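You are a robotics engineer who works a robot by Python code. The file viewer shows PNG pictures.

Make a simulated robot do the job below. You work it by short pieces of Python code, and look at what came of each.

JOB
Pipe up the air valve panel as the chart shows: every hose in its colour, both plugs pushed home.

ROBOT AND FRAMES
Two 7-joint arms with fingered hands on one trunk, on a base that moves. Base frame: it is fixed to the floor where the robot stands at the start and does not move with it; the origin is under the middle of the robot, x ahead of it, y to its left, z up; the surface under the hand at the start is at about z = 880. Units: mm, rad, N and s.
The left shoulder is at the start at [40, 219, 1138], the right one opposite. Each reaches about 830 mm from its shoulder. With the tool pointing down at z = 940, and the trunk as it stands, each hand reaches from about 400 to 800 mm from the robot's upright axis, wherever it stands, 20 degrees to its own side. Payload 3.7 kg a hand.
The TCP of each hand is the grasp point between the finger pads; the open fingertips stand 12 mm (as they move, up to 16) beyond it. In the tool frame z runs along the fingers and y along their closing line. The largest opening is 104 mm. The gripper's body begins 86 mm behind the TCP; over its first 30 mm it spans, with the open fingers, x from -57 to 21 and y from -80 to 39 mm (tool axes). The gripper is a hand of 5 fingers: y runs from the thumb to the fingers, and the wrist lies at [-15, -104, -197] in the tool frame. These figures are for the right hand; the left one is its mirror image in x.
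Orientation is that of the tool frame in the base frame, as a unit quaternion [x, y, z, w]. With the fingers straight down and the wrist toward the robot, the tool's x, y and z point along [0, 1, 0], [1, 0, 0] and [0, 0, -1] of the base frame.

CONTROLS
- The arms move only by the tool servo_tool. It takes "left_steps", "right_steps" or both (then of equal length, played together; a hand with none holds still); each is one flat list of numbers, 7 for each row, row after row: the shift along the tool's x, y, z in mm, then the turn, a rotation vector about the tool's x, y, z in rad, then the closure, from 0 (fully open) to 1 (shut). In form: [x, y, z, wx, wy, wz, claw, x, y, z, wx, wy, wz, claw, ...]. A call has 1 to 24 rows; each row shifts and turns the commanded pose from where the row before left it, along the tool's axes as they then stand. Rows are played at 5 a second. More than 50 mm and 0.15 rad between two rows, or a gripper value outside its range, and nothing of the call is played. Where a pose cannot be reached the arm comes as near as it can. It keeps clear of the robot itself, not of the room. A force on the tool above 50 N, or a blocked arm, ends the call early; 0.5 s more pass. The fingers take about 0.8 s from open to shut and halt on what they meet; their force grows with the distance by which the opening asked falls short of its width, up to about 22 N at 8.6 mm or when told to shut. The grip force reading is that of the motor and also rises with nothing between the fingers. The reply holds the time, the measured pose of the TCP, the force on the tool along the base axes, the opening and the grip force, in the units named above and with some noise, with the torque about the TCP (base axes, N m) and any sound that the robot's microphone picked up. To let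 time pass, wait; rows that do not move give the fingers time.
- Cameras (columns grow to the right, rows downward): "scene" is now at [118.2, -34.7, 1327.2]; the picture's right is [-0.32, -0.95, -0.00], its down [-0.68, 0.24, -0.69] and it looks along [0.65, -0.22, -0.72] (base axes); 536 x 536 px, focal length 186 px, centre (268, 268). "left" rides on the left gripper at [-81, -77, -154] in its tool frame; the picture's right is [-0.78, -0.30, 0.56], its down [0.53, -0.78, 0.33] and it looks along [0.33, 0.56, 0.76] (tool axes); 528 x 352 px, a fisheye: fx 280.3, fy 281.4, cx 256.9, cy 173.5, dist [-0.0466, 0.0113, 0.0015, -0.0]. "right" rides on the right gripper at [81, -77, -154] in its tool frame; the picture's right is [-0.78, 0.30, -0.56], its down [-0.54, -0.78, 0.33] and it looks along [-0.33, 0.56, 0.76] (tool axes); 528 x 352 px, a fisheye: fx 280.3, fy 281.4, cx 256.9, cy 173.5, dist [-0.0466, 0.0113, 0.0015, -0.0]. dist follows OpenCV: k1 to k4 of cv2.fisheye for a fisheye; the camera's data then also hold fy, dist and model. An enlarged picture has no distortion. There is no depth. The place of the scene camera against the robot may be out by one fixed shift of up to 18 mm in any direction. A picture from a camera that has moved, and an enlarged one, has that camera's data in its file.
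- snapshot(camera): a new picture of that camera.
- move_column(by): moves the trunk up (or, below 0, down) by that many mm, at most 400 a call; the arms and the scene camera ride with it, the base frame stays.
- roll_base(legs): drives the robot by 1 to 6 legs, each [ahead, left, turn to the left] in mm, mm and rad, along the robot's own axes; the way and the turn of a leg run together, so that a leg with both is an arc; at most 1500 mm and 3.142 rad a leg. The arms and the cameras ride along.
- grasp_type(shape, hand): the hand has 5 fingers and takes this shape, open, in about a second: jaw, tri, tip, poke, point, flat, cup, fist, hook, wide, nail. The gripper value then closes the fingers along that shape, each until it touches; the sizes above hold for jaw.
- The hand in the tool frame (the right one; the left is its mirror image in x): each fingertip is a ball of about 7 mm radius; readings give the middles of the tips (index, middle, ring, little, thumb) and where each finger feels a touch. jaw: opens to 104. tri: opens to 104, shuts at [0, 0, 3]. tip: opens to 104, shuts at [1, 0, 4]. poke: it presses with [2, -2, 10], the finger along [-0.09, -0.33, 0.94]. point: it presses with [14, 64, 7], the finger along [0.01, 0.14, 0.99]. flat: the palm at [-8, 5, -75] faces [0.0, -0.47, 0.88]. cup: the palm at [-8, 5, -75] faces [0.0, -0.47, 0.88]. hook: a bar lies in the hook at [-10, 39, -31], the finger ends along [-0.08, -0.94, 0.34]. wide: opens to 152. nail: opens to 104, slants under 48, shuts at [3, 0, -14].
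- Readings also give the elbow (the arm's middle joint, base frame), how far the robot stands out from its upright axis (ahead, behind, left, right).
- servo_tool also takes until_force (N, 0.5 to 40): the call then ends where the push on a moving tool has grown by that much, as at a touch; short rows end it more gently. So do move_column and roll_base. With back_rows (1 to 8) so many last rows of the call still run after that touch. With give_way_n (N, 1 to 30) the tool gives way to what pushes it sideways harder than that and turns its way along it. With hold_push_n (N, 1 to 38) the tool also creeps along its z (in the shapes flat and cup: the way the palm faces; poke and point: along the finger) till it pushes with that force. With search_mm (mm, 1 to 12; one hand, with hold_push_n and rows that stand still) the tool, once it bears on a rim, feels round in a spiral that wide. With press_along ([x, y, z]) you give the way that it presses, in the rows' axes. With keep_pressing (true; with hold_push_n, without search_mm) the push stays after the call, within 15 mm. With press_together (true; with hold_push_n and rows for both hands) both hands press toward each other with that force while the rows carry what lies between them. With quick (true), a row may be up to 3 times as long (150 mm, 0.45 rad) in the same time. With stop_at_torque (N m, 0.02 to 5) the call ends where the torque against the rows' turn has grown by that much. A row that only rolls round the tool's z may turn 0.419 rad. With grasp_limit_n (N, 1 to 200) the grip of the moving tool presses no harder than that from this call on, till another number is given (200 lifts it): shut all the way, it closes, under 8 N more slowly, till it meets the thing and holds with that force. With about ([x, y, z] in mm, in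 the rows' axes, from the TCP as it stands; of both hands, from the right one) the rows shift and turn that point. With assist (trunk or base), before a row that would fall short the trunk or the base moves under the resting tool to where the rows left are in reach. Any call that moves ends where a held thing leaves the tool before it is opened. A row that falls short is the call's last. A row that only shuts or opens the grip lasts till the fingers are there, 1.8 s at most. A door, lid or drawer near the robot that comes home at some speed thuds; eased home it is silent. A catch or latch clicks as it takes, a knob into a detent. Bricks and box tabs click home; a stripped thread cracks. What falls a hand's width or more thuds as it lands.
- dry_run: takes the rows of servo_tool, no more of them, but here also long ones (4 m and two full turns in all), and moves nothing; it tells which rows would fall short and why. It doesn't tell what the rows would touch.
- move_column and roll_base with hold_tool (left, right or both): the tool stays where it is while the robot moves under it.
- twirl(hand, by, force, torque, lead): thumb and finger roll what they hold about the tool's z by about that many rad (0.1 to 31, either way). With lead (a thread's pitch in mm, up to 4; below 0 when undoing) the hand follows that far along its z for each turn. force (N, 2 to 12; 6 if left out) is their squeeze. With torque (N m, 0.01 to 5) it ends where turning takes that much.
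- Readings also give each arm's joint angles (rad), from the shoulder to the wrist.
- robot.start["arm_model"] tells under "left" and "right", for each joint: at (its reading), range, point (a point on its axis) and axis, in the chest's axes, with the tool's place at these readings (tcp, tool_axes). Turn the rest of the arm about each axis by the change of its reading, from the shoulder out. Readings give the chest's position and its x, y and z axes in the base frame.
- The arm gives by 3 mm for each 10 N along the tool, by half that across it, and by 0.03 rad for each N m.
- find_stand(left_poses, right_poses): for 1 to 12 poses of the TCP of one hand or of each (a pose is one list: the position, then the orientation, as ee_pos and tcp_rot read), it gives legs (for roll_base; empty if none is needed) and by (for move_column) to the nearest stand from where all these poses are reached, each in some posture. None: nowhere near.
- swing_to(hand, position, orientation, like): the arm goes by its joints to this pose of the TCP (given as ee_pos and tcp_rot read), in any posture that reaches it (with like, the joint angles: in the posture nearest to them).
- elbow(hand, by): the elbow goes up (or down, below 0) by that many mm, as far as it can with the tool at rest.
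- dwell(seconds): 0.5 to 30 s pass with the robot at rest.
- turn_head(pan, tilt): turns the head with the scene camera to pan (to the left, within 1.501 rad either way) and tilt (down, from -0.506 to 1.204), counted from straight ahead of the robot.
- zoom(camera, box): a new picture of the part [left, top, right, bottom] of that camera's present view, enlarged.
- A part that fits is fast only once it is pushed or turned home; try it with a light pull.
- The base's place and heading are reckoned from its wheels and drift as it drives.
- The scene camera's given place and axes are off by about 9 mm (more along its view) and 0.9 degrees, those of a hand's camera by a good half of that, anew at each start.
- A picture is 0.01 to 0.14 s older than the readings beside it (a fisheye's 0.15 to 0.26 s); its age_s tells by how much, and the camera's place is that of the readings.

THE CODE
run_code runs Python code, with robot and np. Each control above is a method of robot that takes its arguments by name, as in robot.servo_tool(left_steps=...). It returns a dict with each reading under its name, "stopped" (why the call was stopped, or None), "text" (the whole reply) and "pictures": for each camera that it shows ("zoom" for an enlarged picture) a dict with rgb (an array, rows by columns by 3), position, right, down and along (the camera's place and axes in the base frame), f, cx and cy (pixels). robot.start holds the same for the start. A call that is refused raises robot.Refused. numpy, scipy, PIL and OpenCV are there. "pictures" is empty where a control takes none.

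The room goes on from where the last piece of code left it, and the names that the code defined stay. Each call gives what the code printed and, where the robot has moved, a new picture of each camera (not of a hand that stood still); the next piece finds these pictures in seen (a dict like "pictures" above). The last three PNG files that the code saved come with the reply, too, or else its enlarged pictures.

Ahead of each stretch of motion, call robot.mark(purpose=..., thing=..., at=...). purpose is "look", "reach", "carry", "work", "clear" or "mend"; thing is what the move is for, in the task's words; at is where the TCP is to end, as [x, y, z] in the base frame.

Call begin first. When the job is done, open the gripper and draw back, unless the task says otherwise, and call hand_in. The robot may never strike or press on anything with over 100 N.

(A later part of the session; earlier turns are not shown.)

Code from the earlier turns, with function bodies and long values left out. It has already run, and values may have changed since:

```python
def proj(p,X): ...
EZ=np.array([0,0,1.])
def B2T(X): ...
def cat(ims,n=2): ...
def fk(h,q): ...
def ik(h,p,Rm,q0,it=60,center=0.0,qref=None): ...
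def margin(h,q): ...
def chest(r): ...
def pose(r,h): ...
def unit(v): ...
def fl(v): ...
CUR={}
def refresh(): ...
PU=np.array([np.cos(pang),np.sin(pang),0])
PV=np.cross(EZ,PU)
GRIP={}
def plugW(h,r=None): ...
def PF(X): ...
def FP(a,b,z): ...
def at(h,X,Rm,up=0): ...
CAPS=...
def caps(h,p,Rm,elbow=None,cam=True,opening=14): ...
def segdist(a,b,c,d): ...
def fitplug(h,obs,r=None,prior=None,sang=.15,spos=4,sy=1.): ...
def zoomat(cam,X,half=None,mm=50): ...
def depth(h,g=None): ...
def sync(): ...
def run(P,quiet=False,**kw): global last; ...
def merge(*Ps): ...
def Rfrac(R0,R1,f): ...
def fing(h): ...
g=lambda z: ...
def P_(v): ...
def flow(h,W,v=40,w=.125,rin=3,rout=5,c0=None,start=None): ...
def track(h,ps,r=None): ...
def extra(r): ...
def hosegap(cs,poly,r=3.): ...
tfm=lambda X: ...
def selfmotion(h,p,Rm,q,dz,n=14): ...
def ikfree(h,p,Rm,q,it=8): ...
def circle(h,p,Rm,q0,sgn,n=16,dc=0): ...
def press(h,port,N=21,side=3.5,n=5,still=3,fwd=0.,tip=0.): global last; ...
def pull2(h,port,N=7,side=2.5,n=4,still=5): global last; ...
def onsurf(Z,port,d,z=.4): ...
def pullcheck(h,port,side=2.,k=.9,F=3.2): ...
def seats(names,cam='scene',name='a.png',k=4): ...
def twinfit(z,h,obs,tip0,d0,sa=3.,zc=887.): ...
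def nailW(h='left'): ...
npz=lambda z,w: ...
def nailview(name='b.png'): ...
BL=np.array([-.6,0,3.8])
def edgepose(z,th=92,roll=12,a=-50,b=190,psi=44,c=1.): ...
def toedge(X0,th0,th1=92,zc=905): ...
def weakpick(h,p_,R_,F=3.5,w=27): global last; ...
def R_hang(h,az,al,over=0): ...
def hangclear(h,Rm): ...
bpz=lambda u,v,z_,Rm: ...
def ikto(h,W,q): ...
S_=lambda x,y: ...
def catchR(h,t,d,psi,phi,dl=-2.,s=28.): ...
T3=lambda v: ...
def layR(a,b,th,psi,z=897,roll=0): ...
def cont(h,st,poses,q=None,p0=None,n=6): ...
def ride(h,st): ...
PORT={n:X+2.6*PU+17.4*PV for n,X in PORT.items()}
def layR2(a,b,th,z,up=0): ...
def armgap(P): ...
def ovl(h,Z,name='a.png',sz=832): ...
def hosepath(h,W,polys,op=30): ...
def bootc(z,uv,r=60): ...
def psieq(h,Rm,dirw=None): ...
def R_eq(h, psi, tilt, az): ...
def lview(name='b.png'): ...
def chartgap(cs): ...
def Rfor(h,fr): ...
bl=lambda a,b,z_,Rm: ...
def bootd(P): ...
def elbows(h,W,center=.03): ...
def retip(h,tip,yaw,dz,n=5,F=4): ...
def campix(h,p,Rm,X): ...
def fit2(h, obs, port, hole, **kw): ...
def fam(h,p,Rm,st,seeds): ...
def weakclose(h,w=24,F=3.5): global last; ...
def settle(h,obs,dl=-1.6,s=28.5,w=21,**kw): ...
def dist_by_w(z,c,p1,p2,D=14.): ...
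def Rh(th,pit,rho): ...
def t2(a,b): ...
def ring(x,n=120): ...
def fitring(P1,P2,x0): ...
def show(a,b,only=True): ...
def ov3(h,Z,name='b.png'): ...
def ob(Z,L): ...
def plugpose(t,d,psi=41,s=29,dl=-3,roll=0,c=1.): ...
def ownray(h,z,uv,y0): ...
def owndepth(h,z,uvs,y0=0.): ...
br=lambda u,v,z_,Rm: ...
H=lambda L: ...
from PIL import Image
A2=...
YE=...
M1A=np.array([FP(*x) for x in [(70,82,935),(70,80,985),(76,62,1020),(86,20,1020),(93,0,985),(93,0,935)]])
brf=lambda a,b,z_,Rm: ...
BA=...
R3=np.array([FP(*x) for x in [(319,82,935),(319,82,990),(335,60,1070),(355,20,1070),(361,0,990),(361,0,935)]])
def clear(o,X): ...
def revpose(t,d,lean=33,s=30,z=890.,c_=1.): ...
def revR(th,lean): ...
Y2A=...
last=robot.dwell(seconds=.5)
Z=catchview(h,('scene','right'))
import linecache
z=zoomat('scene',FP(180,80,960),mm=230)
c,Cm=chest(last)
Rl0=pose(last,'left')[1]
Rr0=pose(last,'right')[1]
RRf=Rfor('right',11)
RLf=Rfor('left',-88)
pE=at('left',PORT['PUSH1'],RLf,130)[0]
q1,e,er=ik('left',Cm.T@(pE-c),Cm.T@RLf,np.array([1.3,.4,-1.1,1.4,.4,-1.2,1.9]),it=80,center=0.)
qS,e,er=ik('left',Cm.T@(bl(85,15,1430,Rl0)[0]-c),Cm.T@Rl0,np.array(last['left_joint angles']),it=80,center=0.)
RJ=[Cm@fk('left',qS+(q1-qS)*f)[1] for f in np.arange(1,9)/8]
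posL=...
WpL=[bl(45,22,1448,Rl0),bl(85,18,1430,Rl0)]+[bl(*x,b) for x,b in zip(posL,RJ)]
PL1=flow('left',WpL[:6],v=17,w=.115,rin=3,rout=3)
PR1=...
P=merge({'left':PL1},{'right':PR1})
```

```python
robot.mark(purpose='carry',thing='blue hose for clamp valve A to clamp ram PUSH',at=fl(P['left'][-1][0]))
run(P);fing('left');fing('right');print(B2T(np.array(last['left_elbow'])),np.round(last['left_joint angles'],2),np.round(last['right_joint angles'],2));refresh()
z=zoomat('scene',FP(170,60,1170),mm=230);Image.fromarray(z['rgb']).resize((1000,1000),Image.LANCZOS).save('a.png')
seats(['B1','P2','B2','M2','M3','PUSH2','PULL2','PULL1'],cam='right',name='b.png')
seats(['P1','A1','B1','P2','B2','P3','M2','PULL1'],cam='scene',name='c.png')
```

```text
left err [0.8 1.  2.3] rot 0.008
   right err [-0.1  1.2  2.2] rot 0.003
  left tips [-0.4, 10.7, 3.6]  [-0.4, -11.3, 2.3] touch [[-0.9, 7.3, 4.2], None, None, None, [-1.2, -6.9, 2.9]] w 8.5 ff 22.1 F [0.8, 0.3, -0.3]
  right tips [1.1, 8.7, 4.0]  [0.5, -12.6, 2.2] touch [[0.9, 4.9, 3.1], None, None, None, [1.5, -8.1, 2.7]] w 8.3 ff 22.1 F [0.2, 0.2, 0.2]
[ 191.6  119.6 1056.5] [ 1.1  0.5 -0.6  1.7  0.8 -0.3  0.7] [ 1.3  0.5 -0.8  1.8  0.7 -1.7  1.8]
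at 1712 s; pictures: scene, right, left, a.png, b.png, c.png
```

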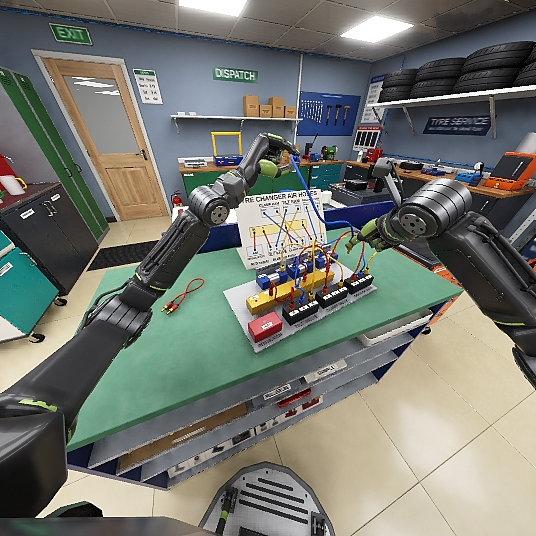

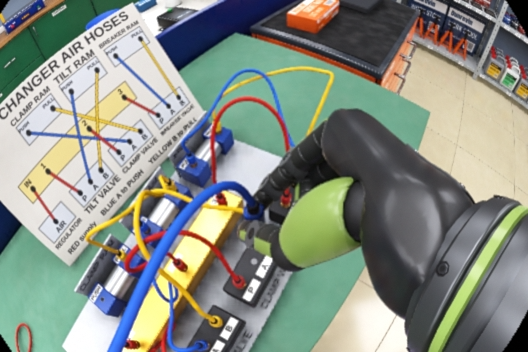

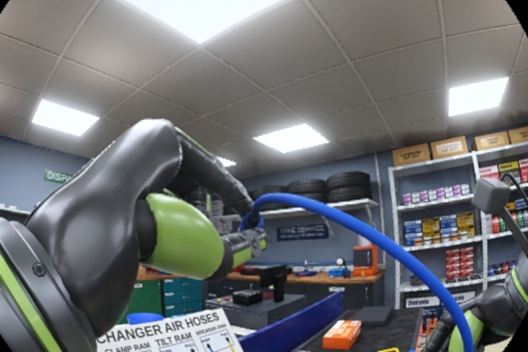

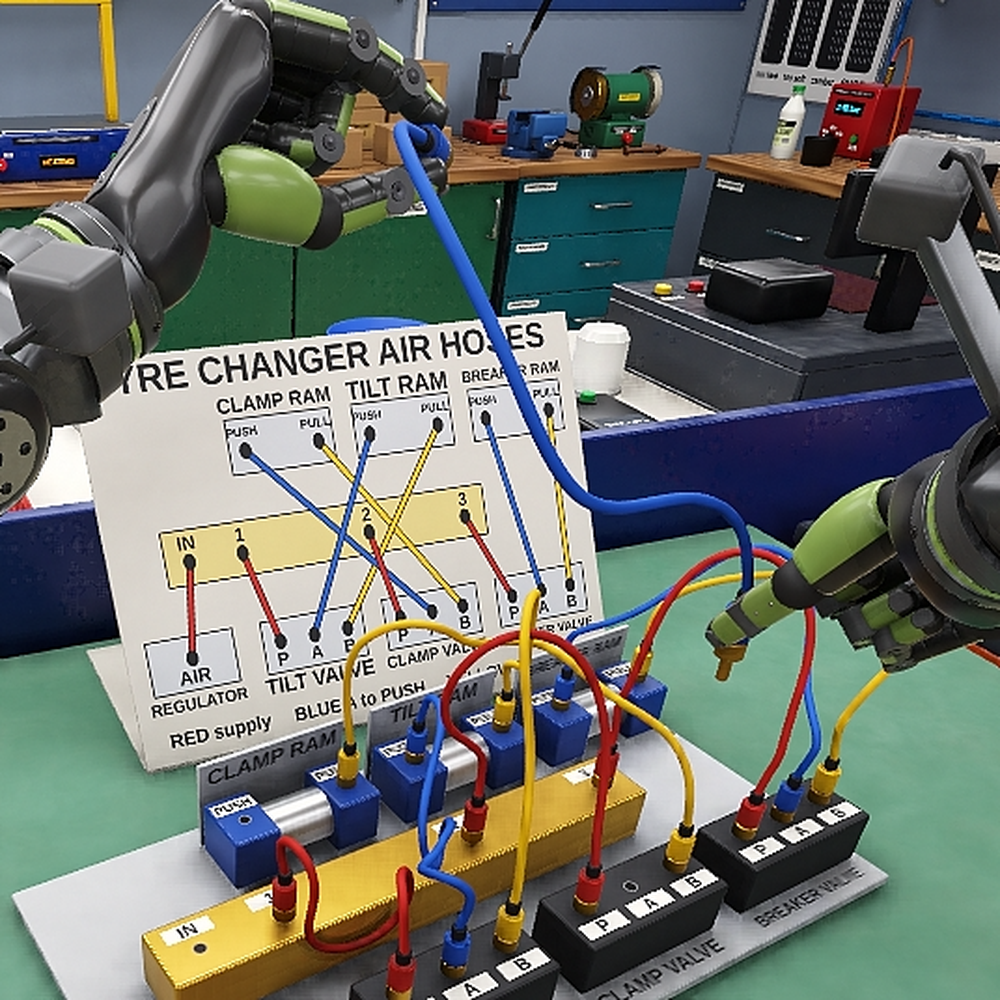

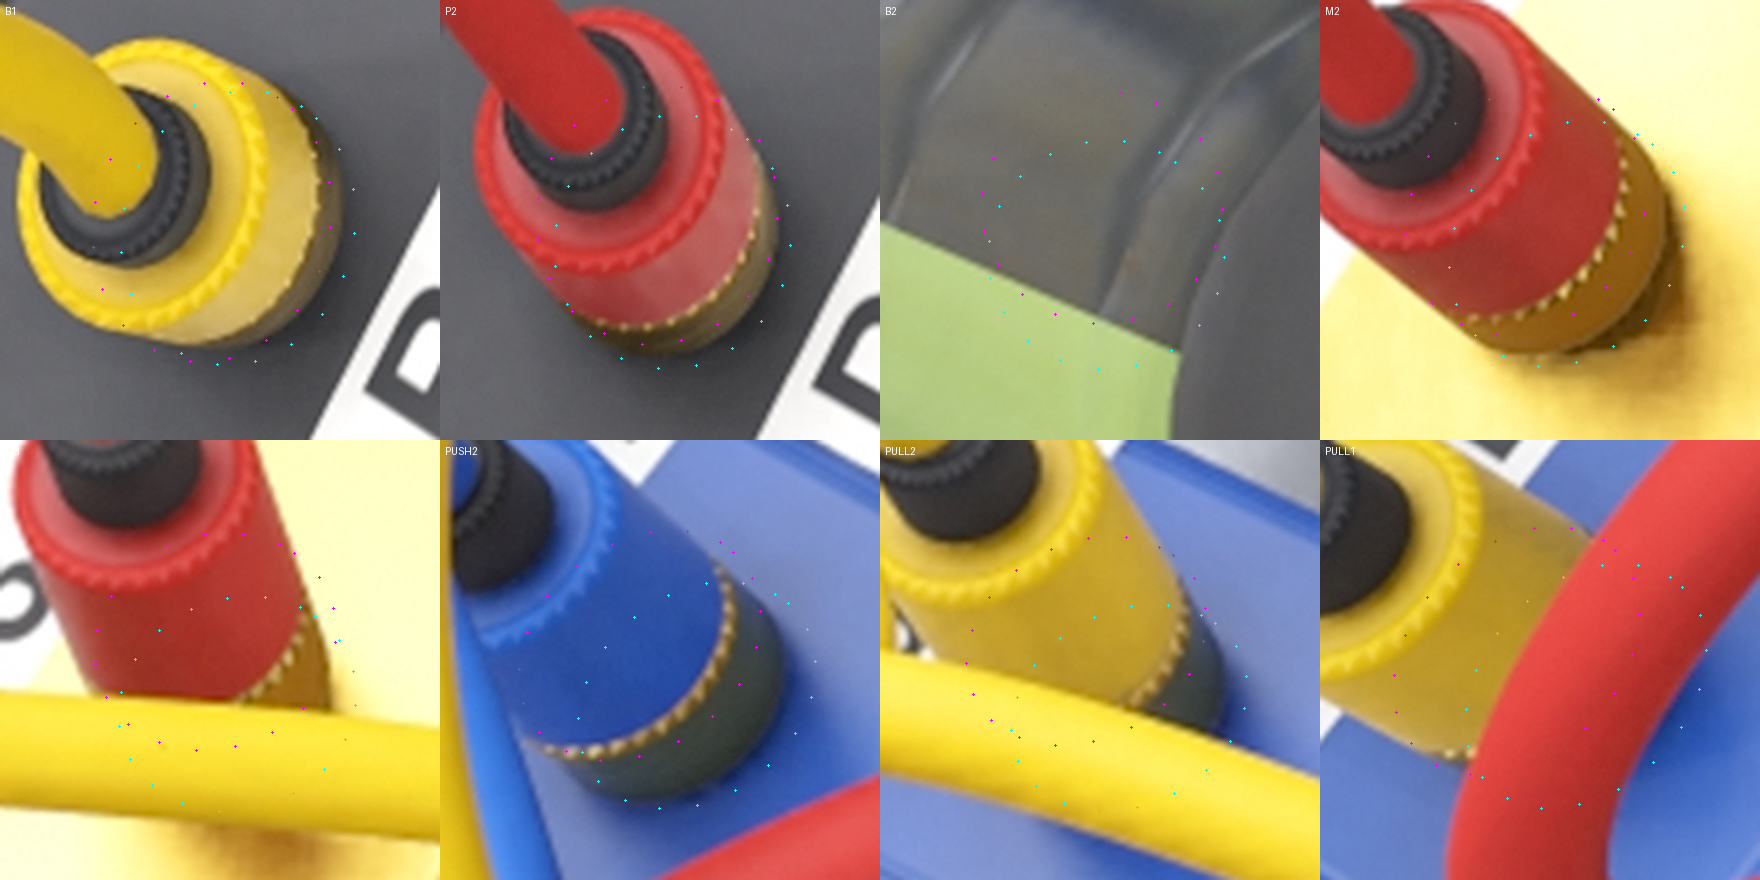

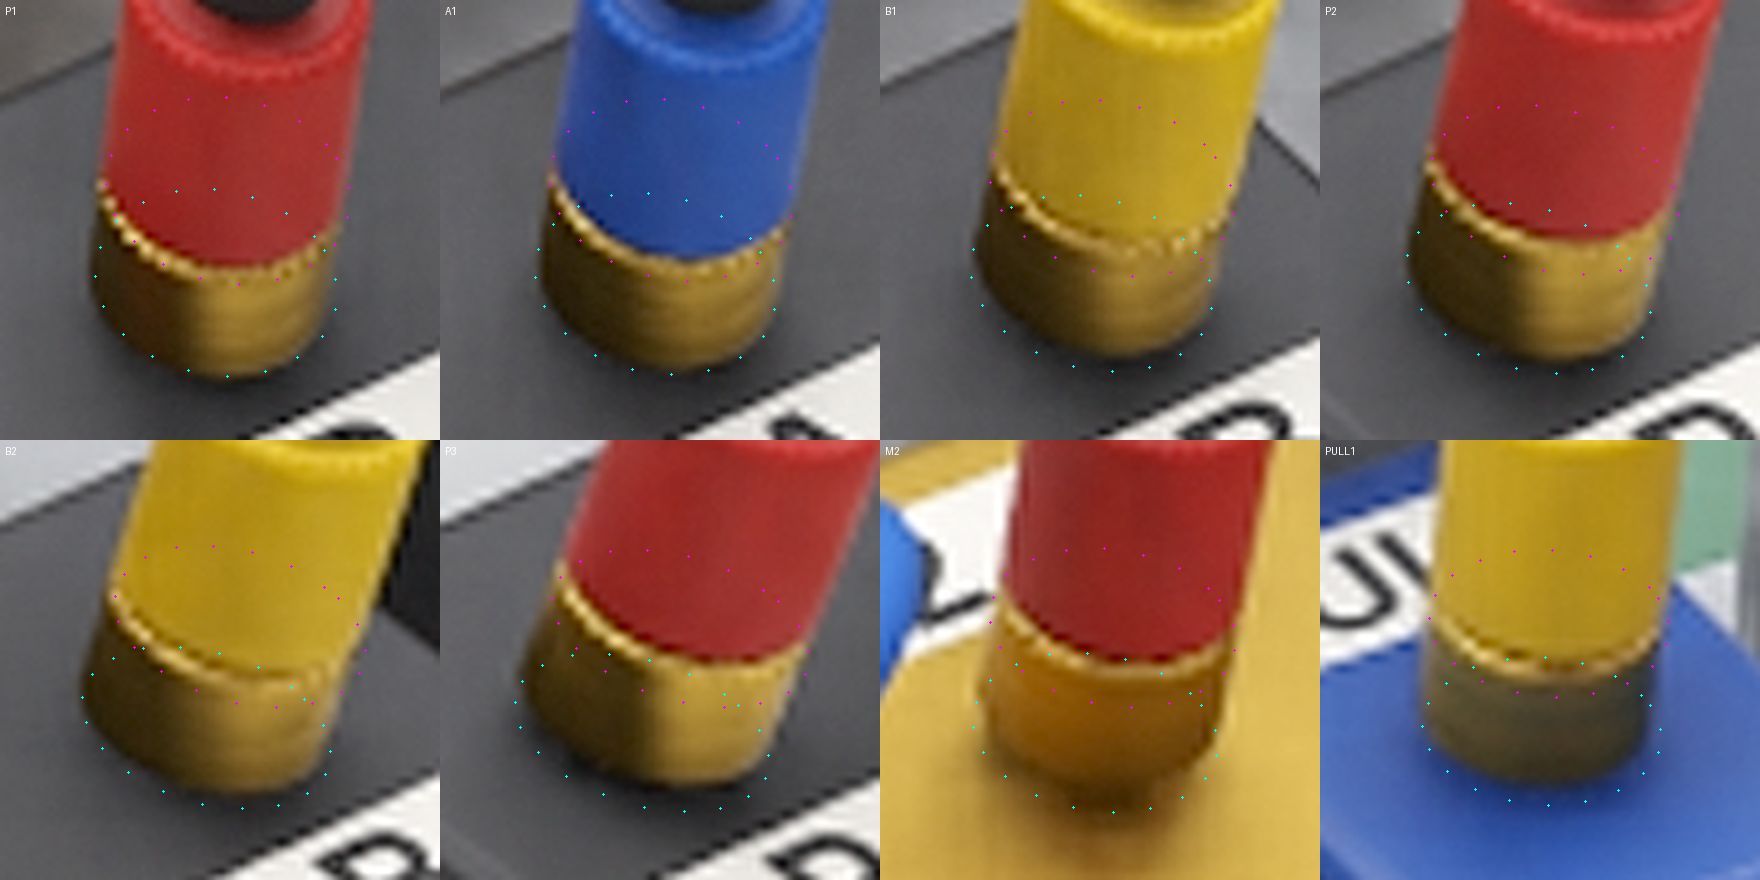

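```python
c,Cm=chest(last);RLf=Rfor('left',-88)
PL2=flow('left',WpL[6:]+[at('left',PORT['PUSH1'],RLf,70)],v=26,w=.12,rin=2,rout=5)
PR2=flow('right',[at('right',FP(258,-14,1075),RRf),at('right',FP(263,-6,1030),RRf)],v=6,rin=2,rout=4)
P=merge({'left':PL2},{'right':PR2});print(len(PL2),len(PR2));qL=track('left',P['left']);print(min(armgap(P)));print(bootd(P));elbows('left',P['left'],0.);hosepath('left',P['left'][::2],[A2,Y2A,M1A],op=14);hosepath('right',P['right'][::3],[A2,Y2A,R3],op=14)
```

```text
18 15
  track left end [ 0.9   0.43 -0.58  1.73  0.43 -1.46  1.68] min margin 0.45 maxerr 0.0 elbow over table z 1013
148
[291, 290, 288, 287, 286, 286, 286, 287, 289, 291, 294, 298, 302, 304, 305, 306, 306, 307]
[[ 193  200  203  207  225  213]
 [ 121  113  109  107  105   93]
 [1055 1040 1034 1029 1031 1007]]
[[ 206  184  160  136  114   99   97   96   98]
 [ 240  214  184  153  123   95   83   75   71]
 [ 221  220  211  188  162  133  110   91   78]
 [1008  995  988  985  981  981  984  969  958]]
[[  77   68   57   47   39   35]
 [  97   85   72   59   47   40]
 [ 100   91   82   75   69   66]
 [1066 1061 1055 1049 1042 1038]]
at 1712 s; pictures: none, as the robot has not moved
```

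```python
robot.mark(purpose='carry',thing='blue hose for clamp valve A to clamp ram PUSH',at=fl(P['left'][-1][0]))
last=robot.elbow(hand='left',by=60);print(last['stopped'],extra(last));sync();c,Cm=chest(last);print(B2T(np.array(last['left_elbow'])),np.round(last['left_joint angles'],2))
PL2=flow('left',WpL[6:]+[at('left',PORT['PUSH1'],RLf,65)],v=26,w=.12,rin=2,rout=5)
PR2=flow('right',[at('right',FP(258,-14,1075),RRf),at('right',FP(263,-6,1030),RRf)],v=6,rin=2,rout=4)
P=merge({'left':PL2},{'right':PR2});qL=track('left',P['left'])
run(P);fing('left');fing('right');print(B2T(np.array(last['left_elbow'])),np.round(last['left_joint angles'],2));refresh()
z=zoomat('scene',FP(180,70,1050),mm=190);Image.fromarray(z['rgb']).resize((1000,1000),Image.LANCZOS).save('a.png')
X=plugW('left')[0]-25*plugW('left')[1];Zl={k:zoomat(k,X,mm=34) for k in('scene','right','left')};ov3('left',Zl,'b.png')
```

```text
None []
[ 147.4  138.3 1120.7] [ 1.3  0.7 -0.9  1.7 -0.2 -0.2  2. ]
  track left end [ 1.46  0.74 -1.44  1.72  0.77 -1.12  2.19] min margin 0.75 maxerr 0.0 elbow over table z 1123
   left err [ 3.7 -0.2 -0.2] rot 0.002
   right err [ 0.7 -0.  -0.5] rot 0.004
  left tips [-0.7, 10.0, 3.8]  [-1.0, -12.1, 2.9] touch [[-1.0, 6.8, 2.9], None, None, None, [-1.1, -6.1, 3.0]] w 8.5 ff 21.9 F [-0.1, -0.4, 0.2]
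  right tips [1.6, 10.2, 4.6]  [2.0, -11.6, 1.9] touch [[0.9, 5.5, 3.6], None, None, None, [2.2, -7.1, 3.7]] w 6.5 ff 22.6 F [-0.9, 0.6, -1.5]
[ 138.1  140.9 1182. ] [ 1.6  0.7 -1.6  1.7  0.8 -1.   2.3]
at 1724 s; pictures: scene, right, left, a.png, b.png
```

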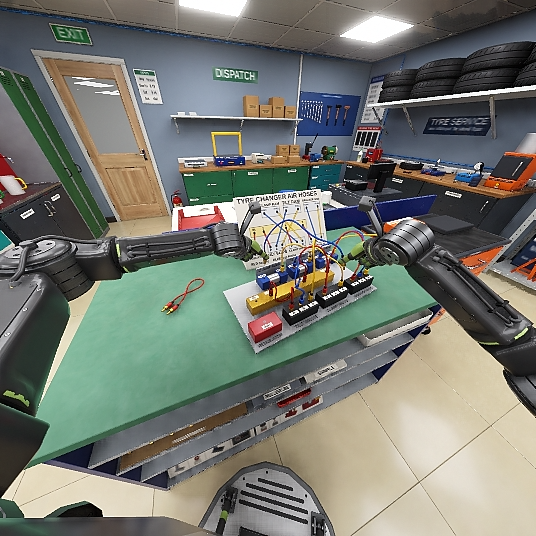

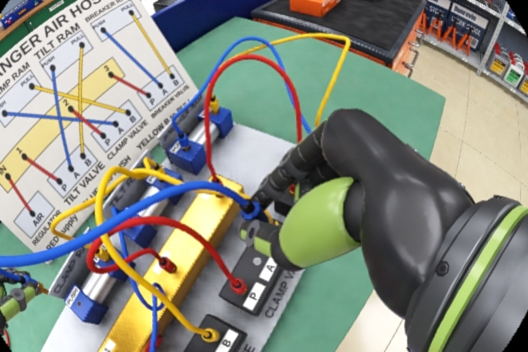

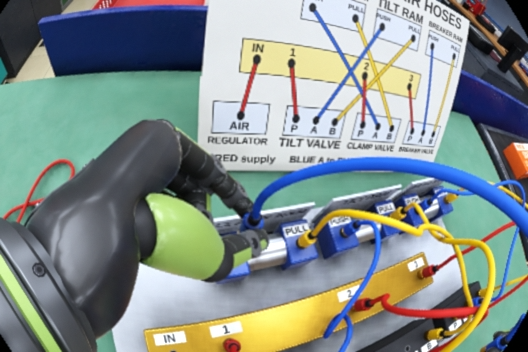

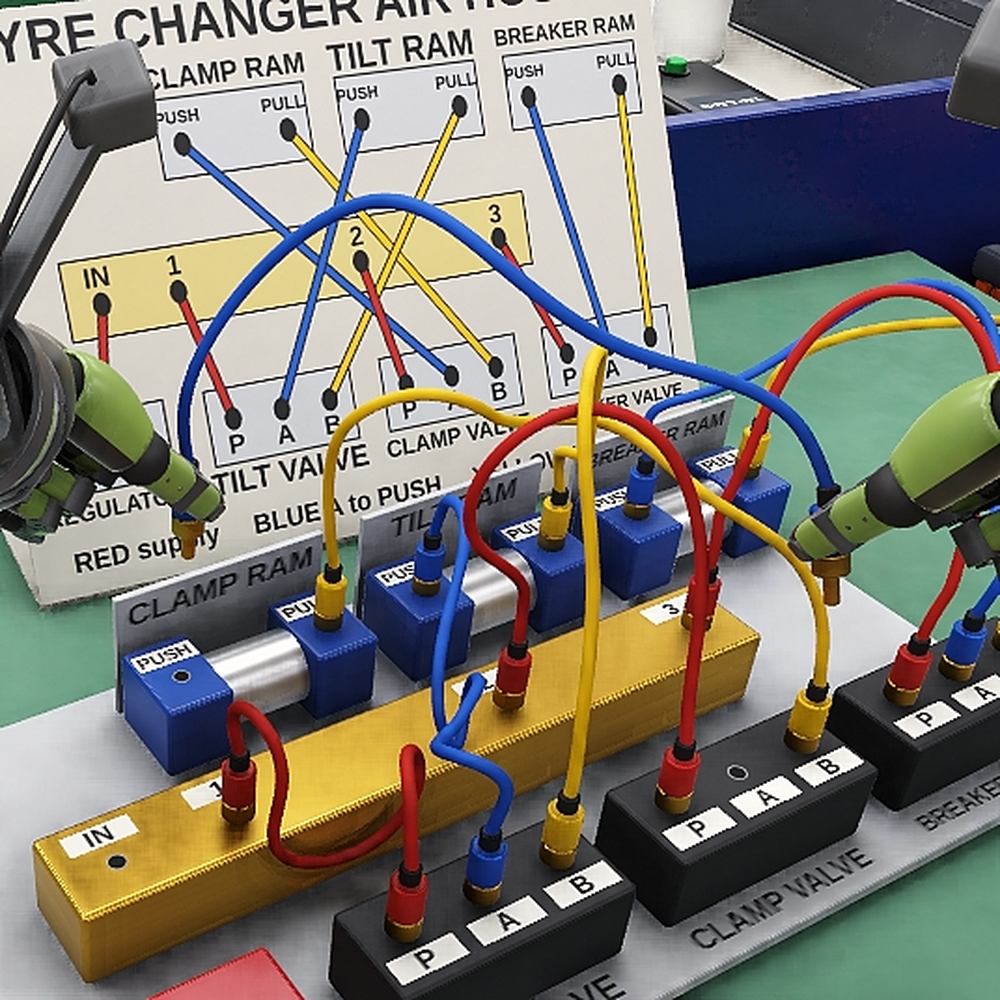

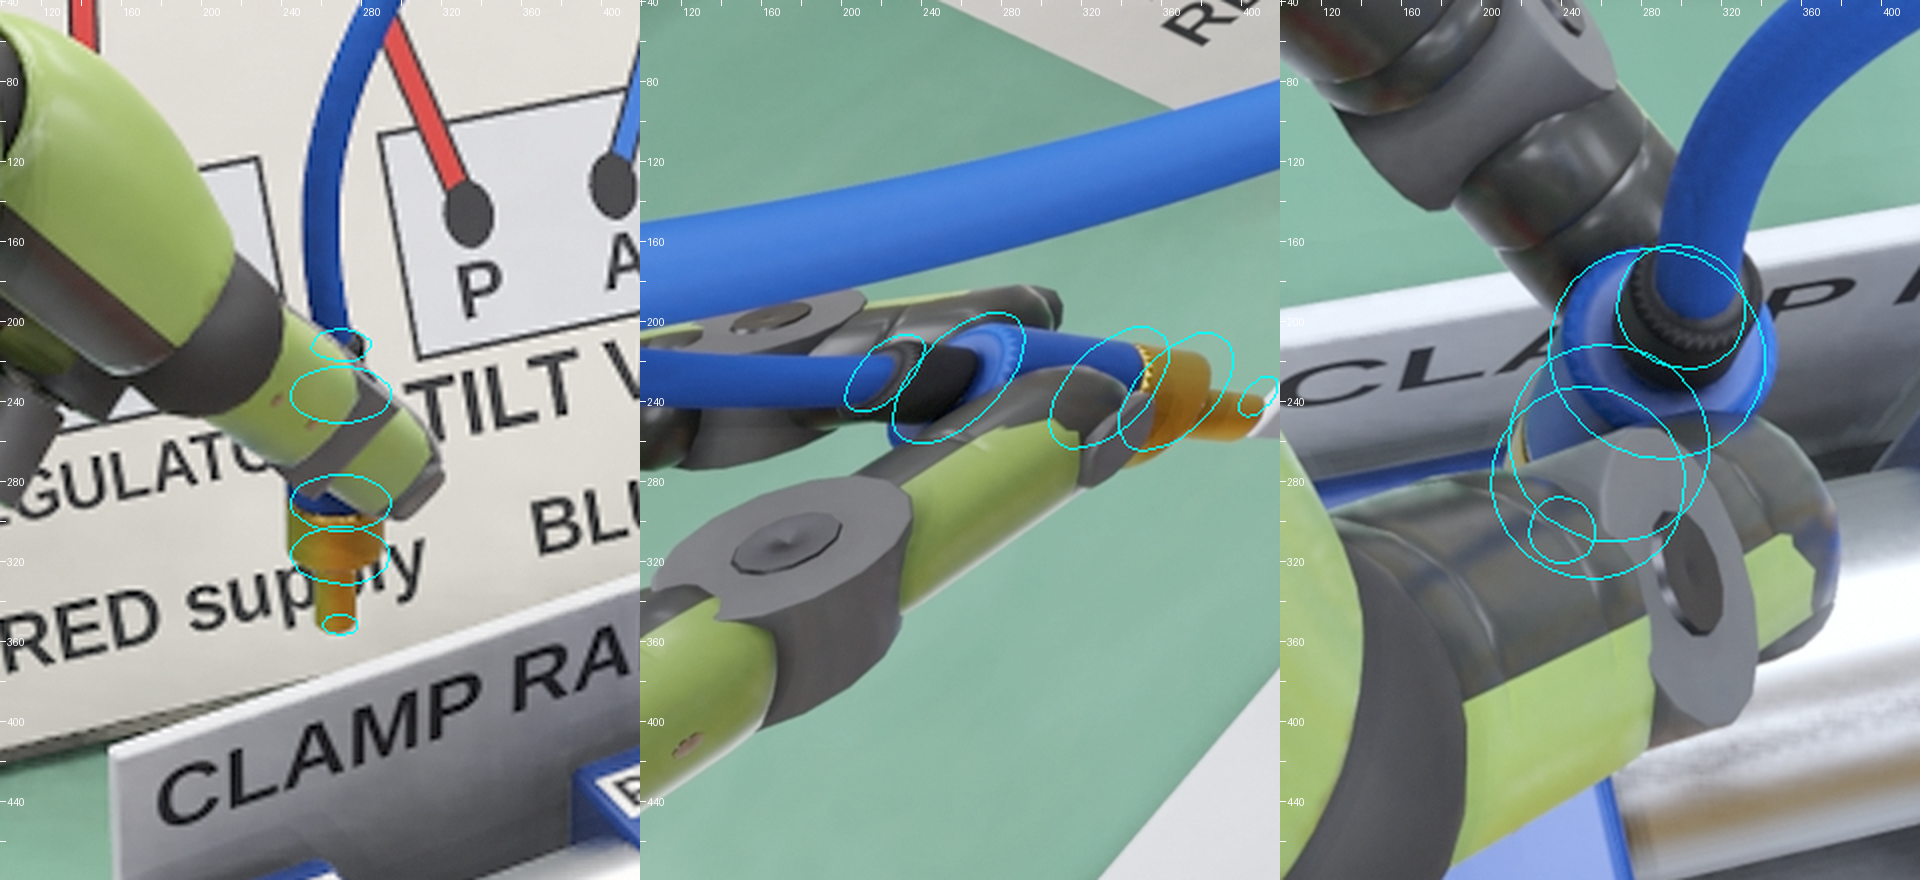

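```python
fitplug('left',[(Zl['scene'],'scene',0,(267,352)),(Zl['scene'],'scene',47,(266,212)),(Zl['right'],'right',47,(225,229)),(Zl['right'],'right',0,(404,247)),(Zl['left'],'left',47,(308,192)),(Zl['left'],'left',40,(295,215))],sy=1.,spos=3,sang=.1);depth('left')
X=plugW('right')[0]-25*plugW('right')[1];Zr={k:zoomat(k,X,mm=34) for k in('scene','left','right')};ov3('right',Zr,'b.png');fing('right')
```

```text
left tip [24.8  3.4 25. ] centre [ 2.9 -0.3  4.9] y0 -0.3 psi 47.3 side 7.2 res/sigma [-0.2  1.8  2.3 -0.1 -1.9 -0.5 -0.4 -1.1 -0.6  0.4 -0.5  0.1]
   left depth offset -1.6 (+ is outward), grip 33.2 from tip, y -0.7
  right tips [1.6, 10.2, 4.6]  [2.0, -11.6, 1.9] touch [[0.9, 5.5, 3.6], None, None, None, [2.2, -7.1, 3.7]] w 6.5 ff 22.6 F [-0.9, 0.6, -1.5]
at 1730 s; pictures: b.png
```

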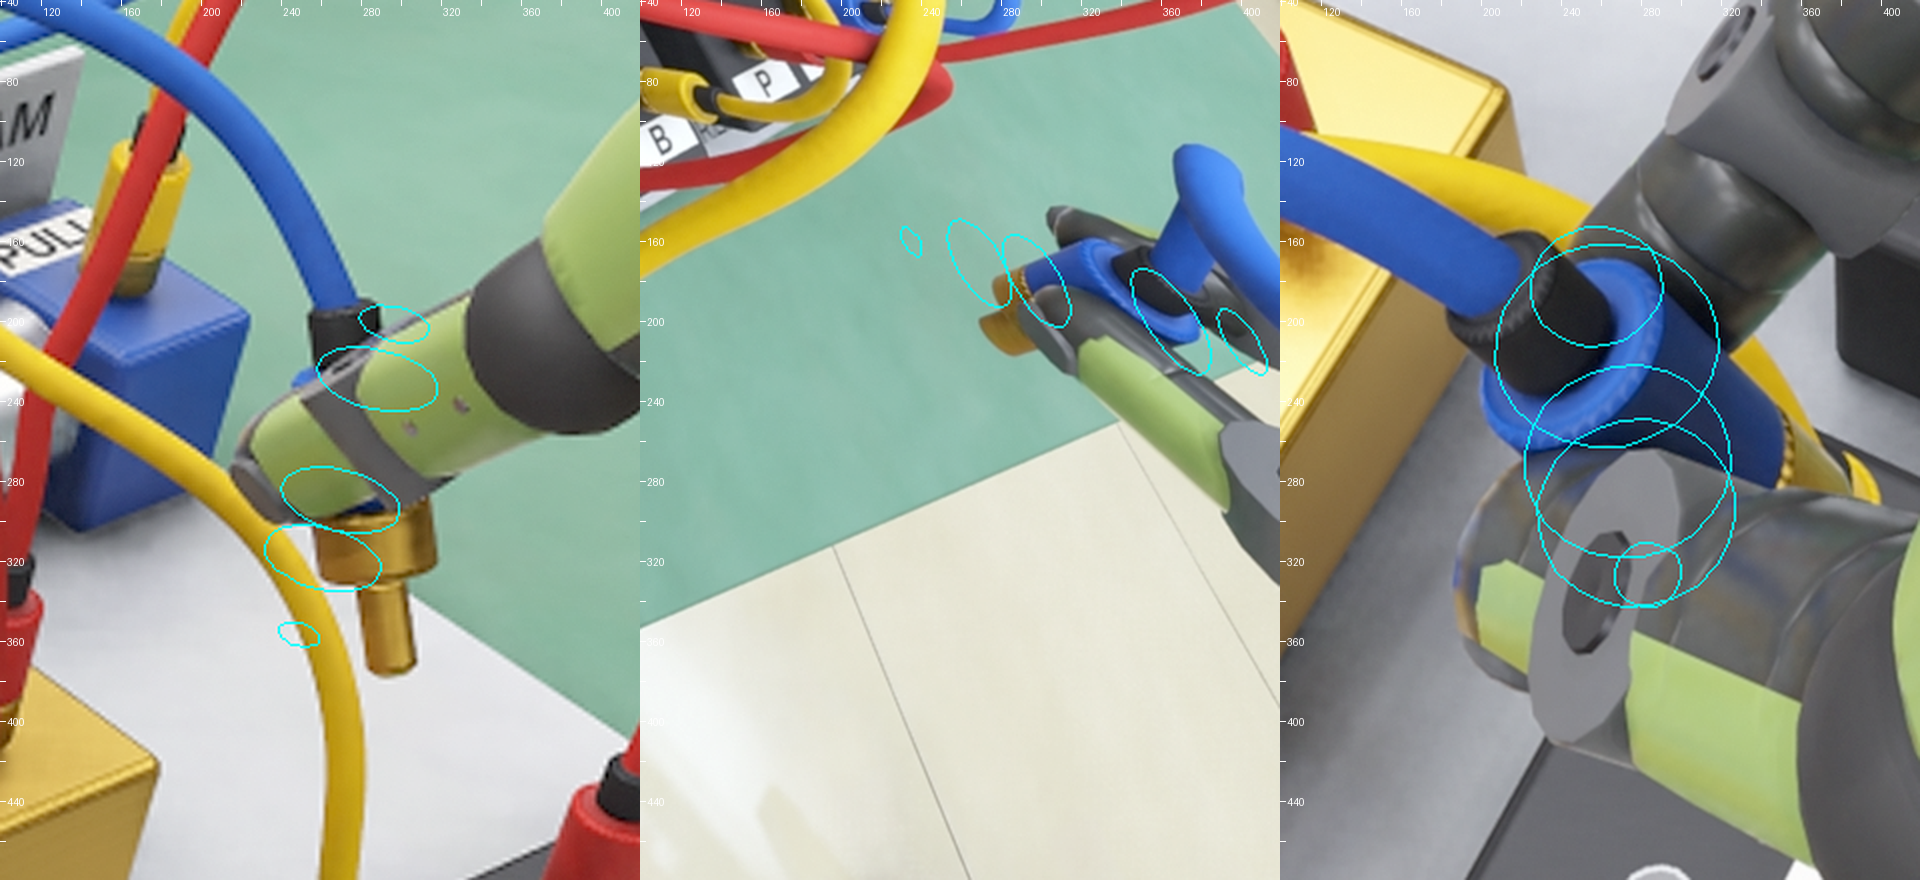

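```python
G0r=GRIP['right']
fitplug('right',[(Zr['scene'],'scene',0,(295,373)),(Zr['scene'],'scene',47,(271,195)),(Zr['right'],'right',47,(211,182)),(Zr['right'],'right',40,(245,217)),(Zr['left'],'left',0,(280,206))],sy=1.,spos=4,sang=.6);depth('right')
ov3('right',Zr,'b.png');print(plugW('right')[1]@PU,plugW('right')[1]@PV)
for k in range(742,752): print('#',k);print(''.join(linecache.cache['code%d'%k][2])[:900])
```

```text
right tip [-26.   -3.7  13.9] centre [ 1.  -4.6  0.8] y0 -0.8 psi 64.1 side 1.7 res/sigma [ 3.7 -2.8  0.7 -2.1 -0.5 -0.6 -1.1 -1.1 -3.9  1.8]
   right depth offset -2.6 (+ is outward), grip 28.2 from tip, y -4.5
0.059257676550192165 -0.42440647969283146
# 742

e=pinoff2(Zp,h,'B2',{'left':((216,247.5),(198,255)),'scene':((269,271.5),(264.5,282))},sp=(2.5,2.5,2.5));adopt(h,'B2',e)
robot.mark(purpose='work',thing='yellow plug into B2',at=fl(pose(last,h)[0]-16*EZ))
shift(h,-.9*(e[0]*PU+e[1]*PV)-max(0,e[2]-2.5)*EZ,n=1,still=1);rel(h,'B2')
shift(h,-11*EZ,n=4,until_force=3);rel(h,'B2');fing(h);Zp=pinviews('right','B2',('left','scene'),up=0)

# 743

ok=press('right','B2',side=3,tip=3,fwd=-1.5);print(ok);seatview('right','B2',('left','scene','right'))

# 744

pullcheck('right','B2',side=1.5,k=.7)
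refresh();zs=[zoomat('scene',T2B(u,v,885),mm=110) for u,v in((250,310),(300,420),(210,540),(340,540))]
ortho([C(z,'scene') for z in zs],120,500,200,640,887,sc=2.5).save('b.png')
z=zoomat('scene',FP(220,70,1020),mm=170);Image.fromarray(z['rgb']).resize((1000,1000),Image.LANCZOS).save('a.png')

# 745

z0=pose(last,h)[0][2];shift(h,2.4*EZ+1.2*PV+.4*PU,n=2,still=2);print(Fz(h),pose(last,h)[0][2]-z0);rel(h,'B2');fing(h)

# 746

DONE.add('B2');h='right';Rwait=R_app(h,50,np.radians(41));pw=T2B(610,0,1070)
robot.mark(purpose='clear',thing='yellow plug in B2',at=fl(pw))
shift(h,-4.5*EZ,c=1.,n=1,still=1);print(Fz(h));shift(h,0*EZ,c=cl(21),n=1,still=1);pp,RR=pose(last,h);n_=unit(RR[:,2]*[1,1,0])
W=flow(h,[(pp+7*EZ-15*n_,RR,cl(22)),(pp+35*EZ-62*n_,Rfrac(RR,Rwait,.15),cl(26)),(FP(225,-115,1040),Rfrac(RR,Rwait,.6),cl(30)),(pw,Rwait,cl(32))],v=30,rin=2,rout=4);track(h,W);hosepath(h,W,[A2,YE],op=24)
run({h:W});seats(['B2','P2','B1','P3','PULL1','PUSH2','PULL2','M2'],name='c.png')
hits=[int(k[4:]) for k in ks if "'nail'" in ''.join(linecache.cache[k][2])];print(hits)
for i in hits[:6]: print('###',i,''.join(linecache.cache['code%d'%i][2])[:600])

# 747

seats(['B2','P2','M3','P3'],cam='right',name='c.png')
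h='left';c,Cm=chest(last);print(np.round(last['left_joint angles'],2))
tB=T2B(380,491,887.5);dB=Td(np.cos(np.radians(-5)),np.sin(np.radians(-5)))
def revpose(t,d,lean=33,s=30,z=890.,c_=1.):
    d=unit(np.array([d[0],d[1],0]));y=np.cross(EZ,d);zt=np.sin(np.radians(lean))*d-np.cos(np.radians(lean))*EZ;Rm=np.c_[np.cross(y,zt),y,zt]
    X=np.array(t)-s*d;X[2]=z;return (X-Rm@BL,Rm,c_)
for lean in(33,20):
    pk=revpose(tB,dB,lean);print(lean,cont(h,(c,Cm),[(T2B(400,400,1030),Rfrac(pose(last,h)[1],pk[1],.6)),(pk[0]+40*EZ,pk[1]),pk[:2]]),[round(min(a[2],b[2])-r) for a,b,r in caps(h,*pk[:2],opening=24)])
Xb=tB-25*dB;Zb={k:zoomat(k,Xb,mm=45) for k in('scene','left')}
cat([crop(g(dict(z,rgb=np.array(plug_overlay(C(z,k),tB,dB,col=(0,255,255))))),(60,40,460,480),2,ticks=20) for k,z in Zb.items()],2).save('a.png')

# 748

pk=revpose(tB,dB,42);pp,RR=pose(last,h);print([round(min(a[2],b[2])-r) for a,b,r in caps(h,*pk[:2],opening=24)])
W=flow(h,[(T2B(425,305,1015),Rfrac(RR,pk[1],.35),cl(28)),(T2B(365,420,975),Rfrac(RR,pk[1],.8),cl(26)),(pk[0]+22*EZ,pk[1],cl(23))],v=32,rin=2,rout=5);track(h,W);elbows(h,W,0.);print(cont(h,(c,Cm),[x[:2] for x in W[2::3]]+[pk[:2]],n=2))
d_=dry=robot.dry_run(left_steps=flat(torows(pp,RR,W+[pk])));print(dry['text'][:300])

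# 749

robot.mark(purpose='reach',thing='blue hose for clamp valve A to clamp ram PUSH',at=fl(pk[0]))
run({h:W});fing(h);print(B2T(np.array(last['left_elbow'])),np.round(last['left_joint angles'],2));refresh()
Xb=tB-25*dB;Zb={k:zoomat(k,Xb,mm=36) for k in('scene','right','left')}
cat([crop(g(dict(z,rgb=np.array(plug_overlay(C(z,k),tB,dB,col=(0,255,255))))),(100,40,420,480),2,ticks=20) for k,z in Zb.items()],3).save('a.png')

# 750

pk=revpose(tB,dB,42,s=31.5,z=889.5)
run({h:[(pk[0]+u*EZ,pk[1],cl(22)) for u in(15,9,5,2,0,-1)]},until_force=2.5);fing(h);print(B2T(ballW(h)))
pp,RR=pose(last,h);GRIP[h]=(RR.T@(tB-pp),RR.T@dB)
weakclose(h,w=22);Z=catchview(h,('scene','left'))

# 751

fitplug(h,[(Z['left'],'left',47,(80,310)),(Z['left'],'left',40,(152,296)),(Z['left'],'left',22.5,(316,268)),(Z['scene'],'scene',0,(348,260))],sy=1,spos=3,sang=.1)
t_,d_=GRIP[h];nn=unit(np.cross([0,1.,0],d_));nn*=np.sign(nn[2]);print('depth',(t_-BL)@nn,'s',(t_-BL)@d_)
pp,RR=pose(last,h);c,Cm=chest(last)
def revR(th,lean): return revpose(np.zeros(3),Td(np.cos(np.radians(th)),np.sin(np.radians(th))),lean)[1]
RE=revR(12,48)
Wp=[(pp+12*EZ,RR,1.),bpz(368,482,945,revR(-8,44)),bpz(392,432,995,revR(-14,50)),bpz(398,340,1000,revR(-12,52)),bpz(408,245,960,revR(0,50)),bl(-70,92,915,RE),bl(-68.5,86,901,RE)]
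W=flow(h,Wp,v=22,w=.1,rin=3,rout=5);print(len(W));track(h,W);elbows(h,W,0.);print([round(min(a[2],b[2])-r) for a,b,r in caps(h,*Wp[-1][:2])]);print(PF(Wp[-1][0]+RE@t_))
at 1730 s; pictures: b.png
```

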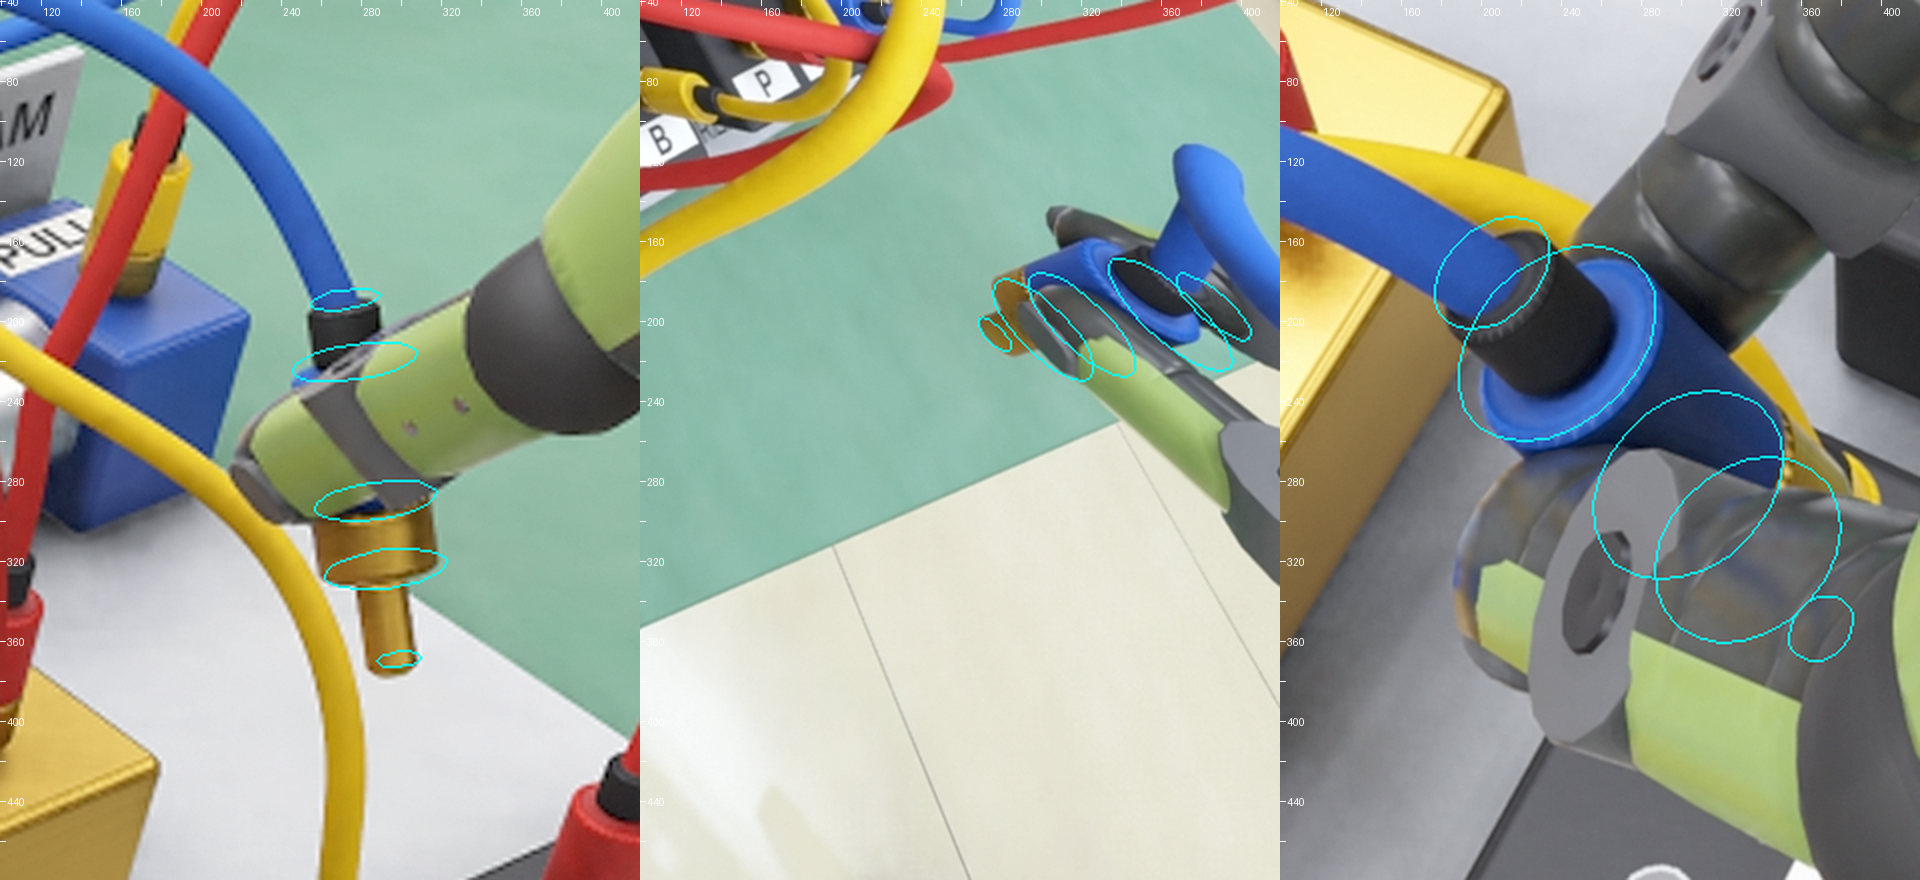

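```python
refresh();print(proj(CUR['left'],PORT['A2']),proj(CUR['right'],PORT['PUSH1']))
zs=[zoomat('left',PORT['A2']+15*EZ,mm=70),zoomat('right',FP(200,70,1080),mm=110),zoomat('left',FP(200,70,1080),mm=110)]
cat([Image.fromarray(g(z)['rgb']).resize((620,620),Image.LANCZOS) for z in zs],3).save('a.png')
print(CAPS)
c,Cm=chest(last)
def boxgap(cs,a0,a1,b0,b1,zt=930.5):
    o=[]
    for x,y,r in cs:
        m=1e9
        for f in np.linspace(0,1,9):
            p=PF(x+(y-x)*f);d=np.array([max(a0-p[0],0,p[0]-a1),max(b0-p[1],0,p[1]-b1),max(p[2]-zt,0)]);m=min(m,np.linalg.norm(d)-r)
        o.append(round(m))
    return o
for frm in(11,25):
    Rm=Rfor('right',frm);p,_,_=at('right',PORT['A2'],Rm,-14)
    q,e,er=ik('right',Cm.T@(p-c),Cm.T@Rm,np.array(last['right_joint angles']),it=80,center=.03)
    el=c+Cm@fk('right',q)[2][3];cs=caps('right',p,Rm,elbow=el)
    print(frm,np.round(q,2),'e %.1f m %.2f'%(e,margin('right',q)),B2T(el).round(),'gaps',[round(hosegap(cs,x)) for x in(A2,YE,Y2A,R3)],boxgap(cs,207,320,-28,14),[round(min(x[2],y[2])-r) for x,y,r in cs])
print(np.round(last['right_fingertips']))
```

```text
[408.9 349.6] [ 79.6 310.9]
[((0, -12, 3), (0, -22, -22), 8.5), ((0, -22, -22), (2, -35, -50), 10), ((2, -35, -50), (3, -45, -95), 18), ((0, 11, 4), (0, 18, -20), 8), ((0, 18, -20), (0, 25, -48), 9), ((0, 25, -48), (5, 22, -95), 11), ((-10, 28, -45), (-10, 5, -40), 9), ((-27, 28, -48), (-26, 3, -46), 9), ((-45, 25, -58), (-38, 0, -55), 9), ((-10, 28, -45), (-12, 20, -95), 10), ((-27, 28, -48), (-28, 20, -95), 10), ((-45, 25, -58), (-46, 18, -95), 10), ((-35, 8, -105), (-30, -60, -140), 24), ((0, 8, -105), (0, -60, -140), 24), ((-15, -70, -150), (-15, -104, -197), 42)]
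11 [ 0.6  0.6 -0.7  1.8  0.1 -0.8  2. ] e 0.0 m 0.76 [ 767. -345.  962.] gaps [17, 71, 6, 55] [6, 16, 28, 5, 15, 26, 17, 14, 28, 17, 13, 28, 59, 64, 100, 173, 175, 147] [936, 946, 953, 936, 945, 955, 945, 933, 921, 946, 932, 920, 936, 967, 958, 1078, 1034, 915]
25 [ 0.7  0.7 -0.8  1.6  0.6 -0.6  1.7] e 0.0 m 0.87 [ 793. -353.  989.] gaps [18, 79, -1, 42] [6, 16, 29, 5, 15, 25, 15, 5, 17, 15, 4, 16, 49, 56, 104, 177, 182, 155] [936, 946, 953, 936, 945, 955, 945, 933, 921, 946, 932, 920, 936, 967, 958, 1078, 1034, 942]
[[  2.  10.   5.]
 [ -7.  -3. -59.]
 [-25.  -4. -65.]
 [-36.  -5. -70.]
 [  2. -12.   2.]]
at 1735 s; pictures: a.png
```

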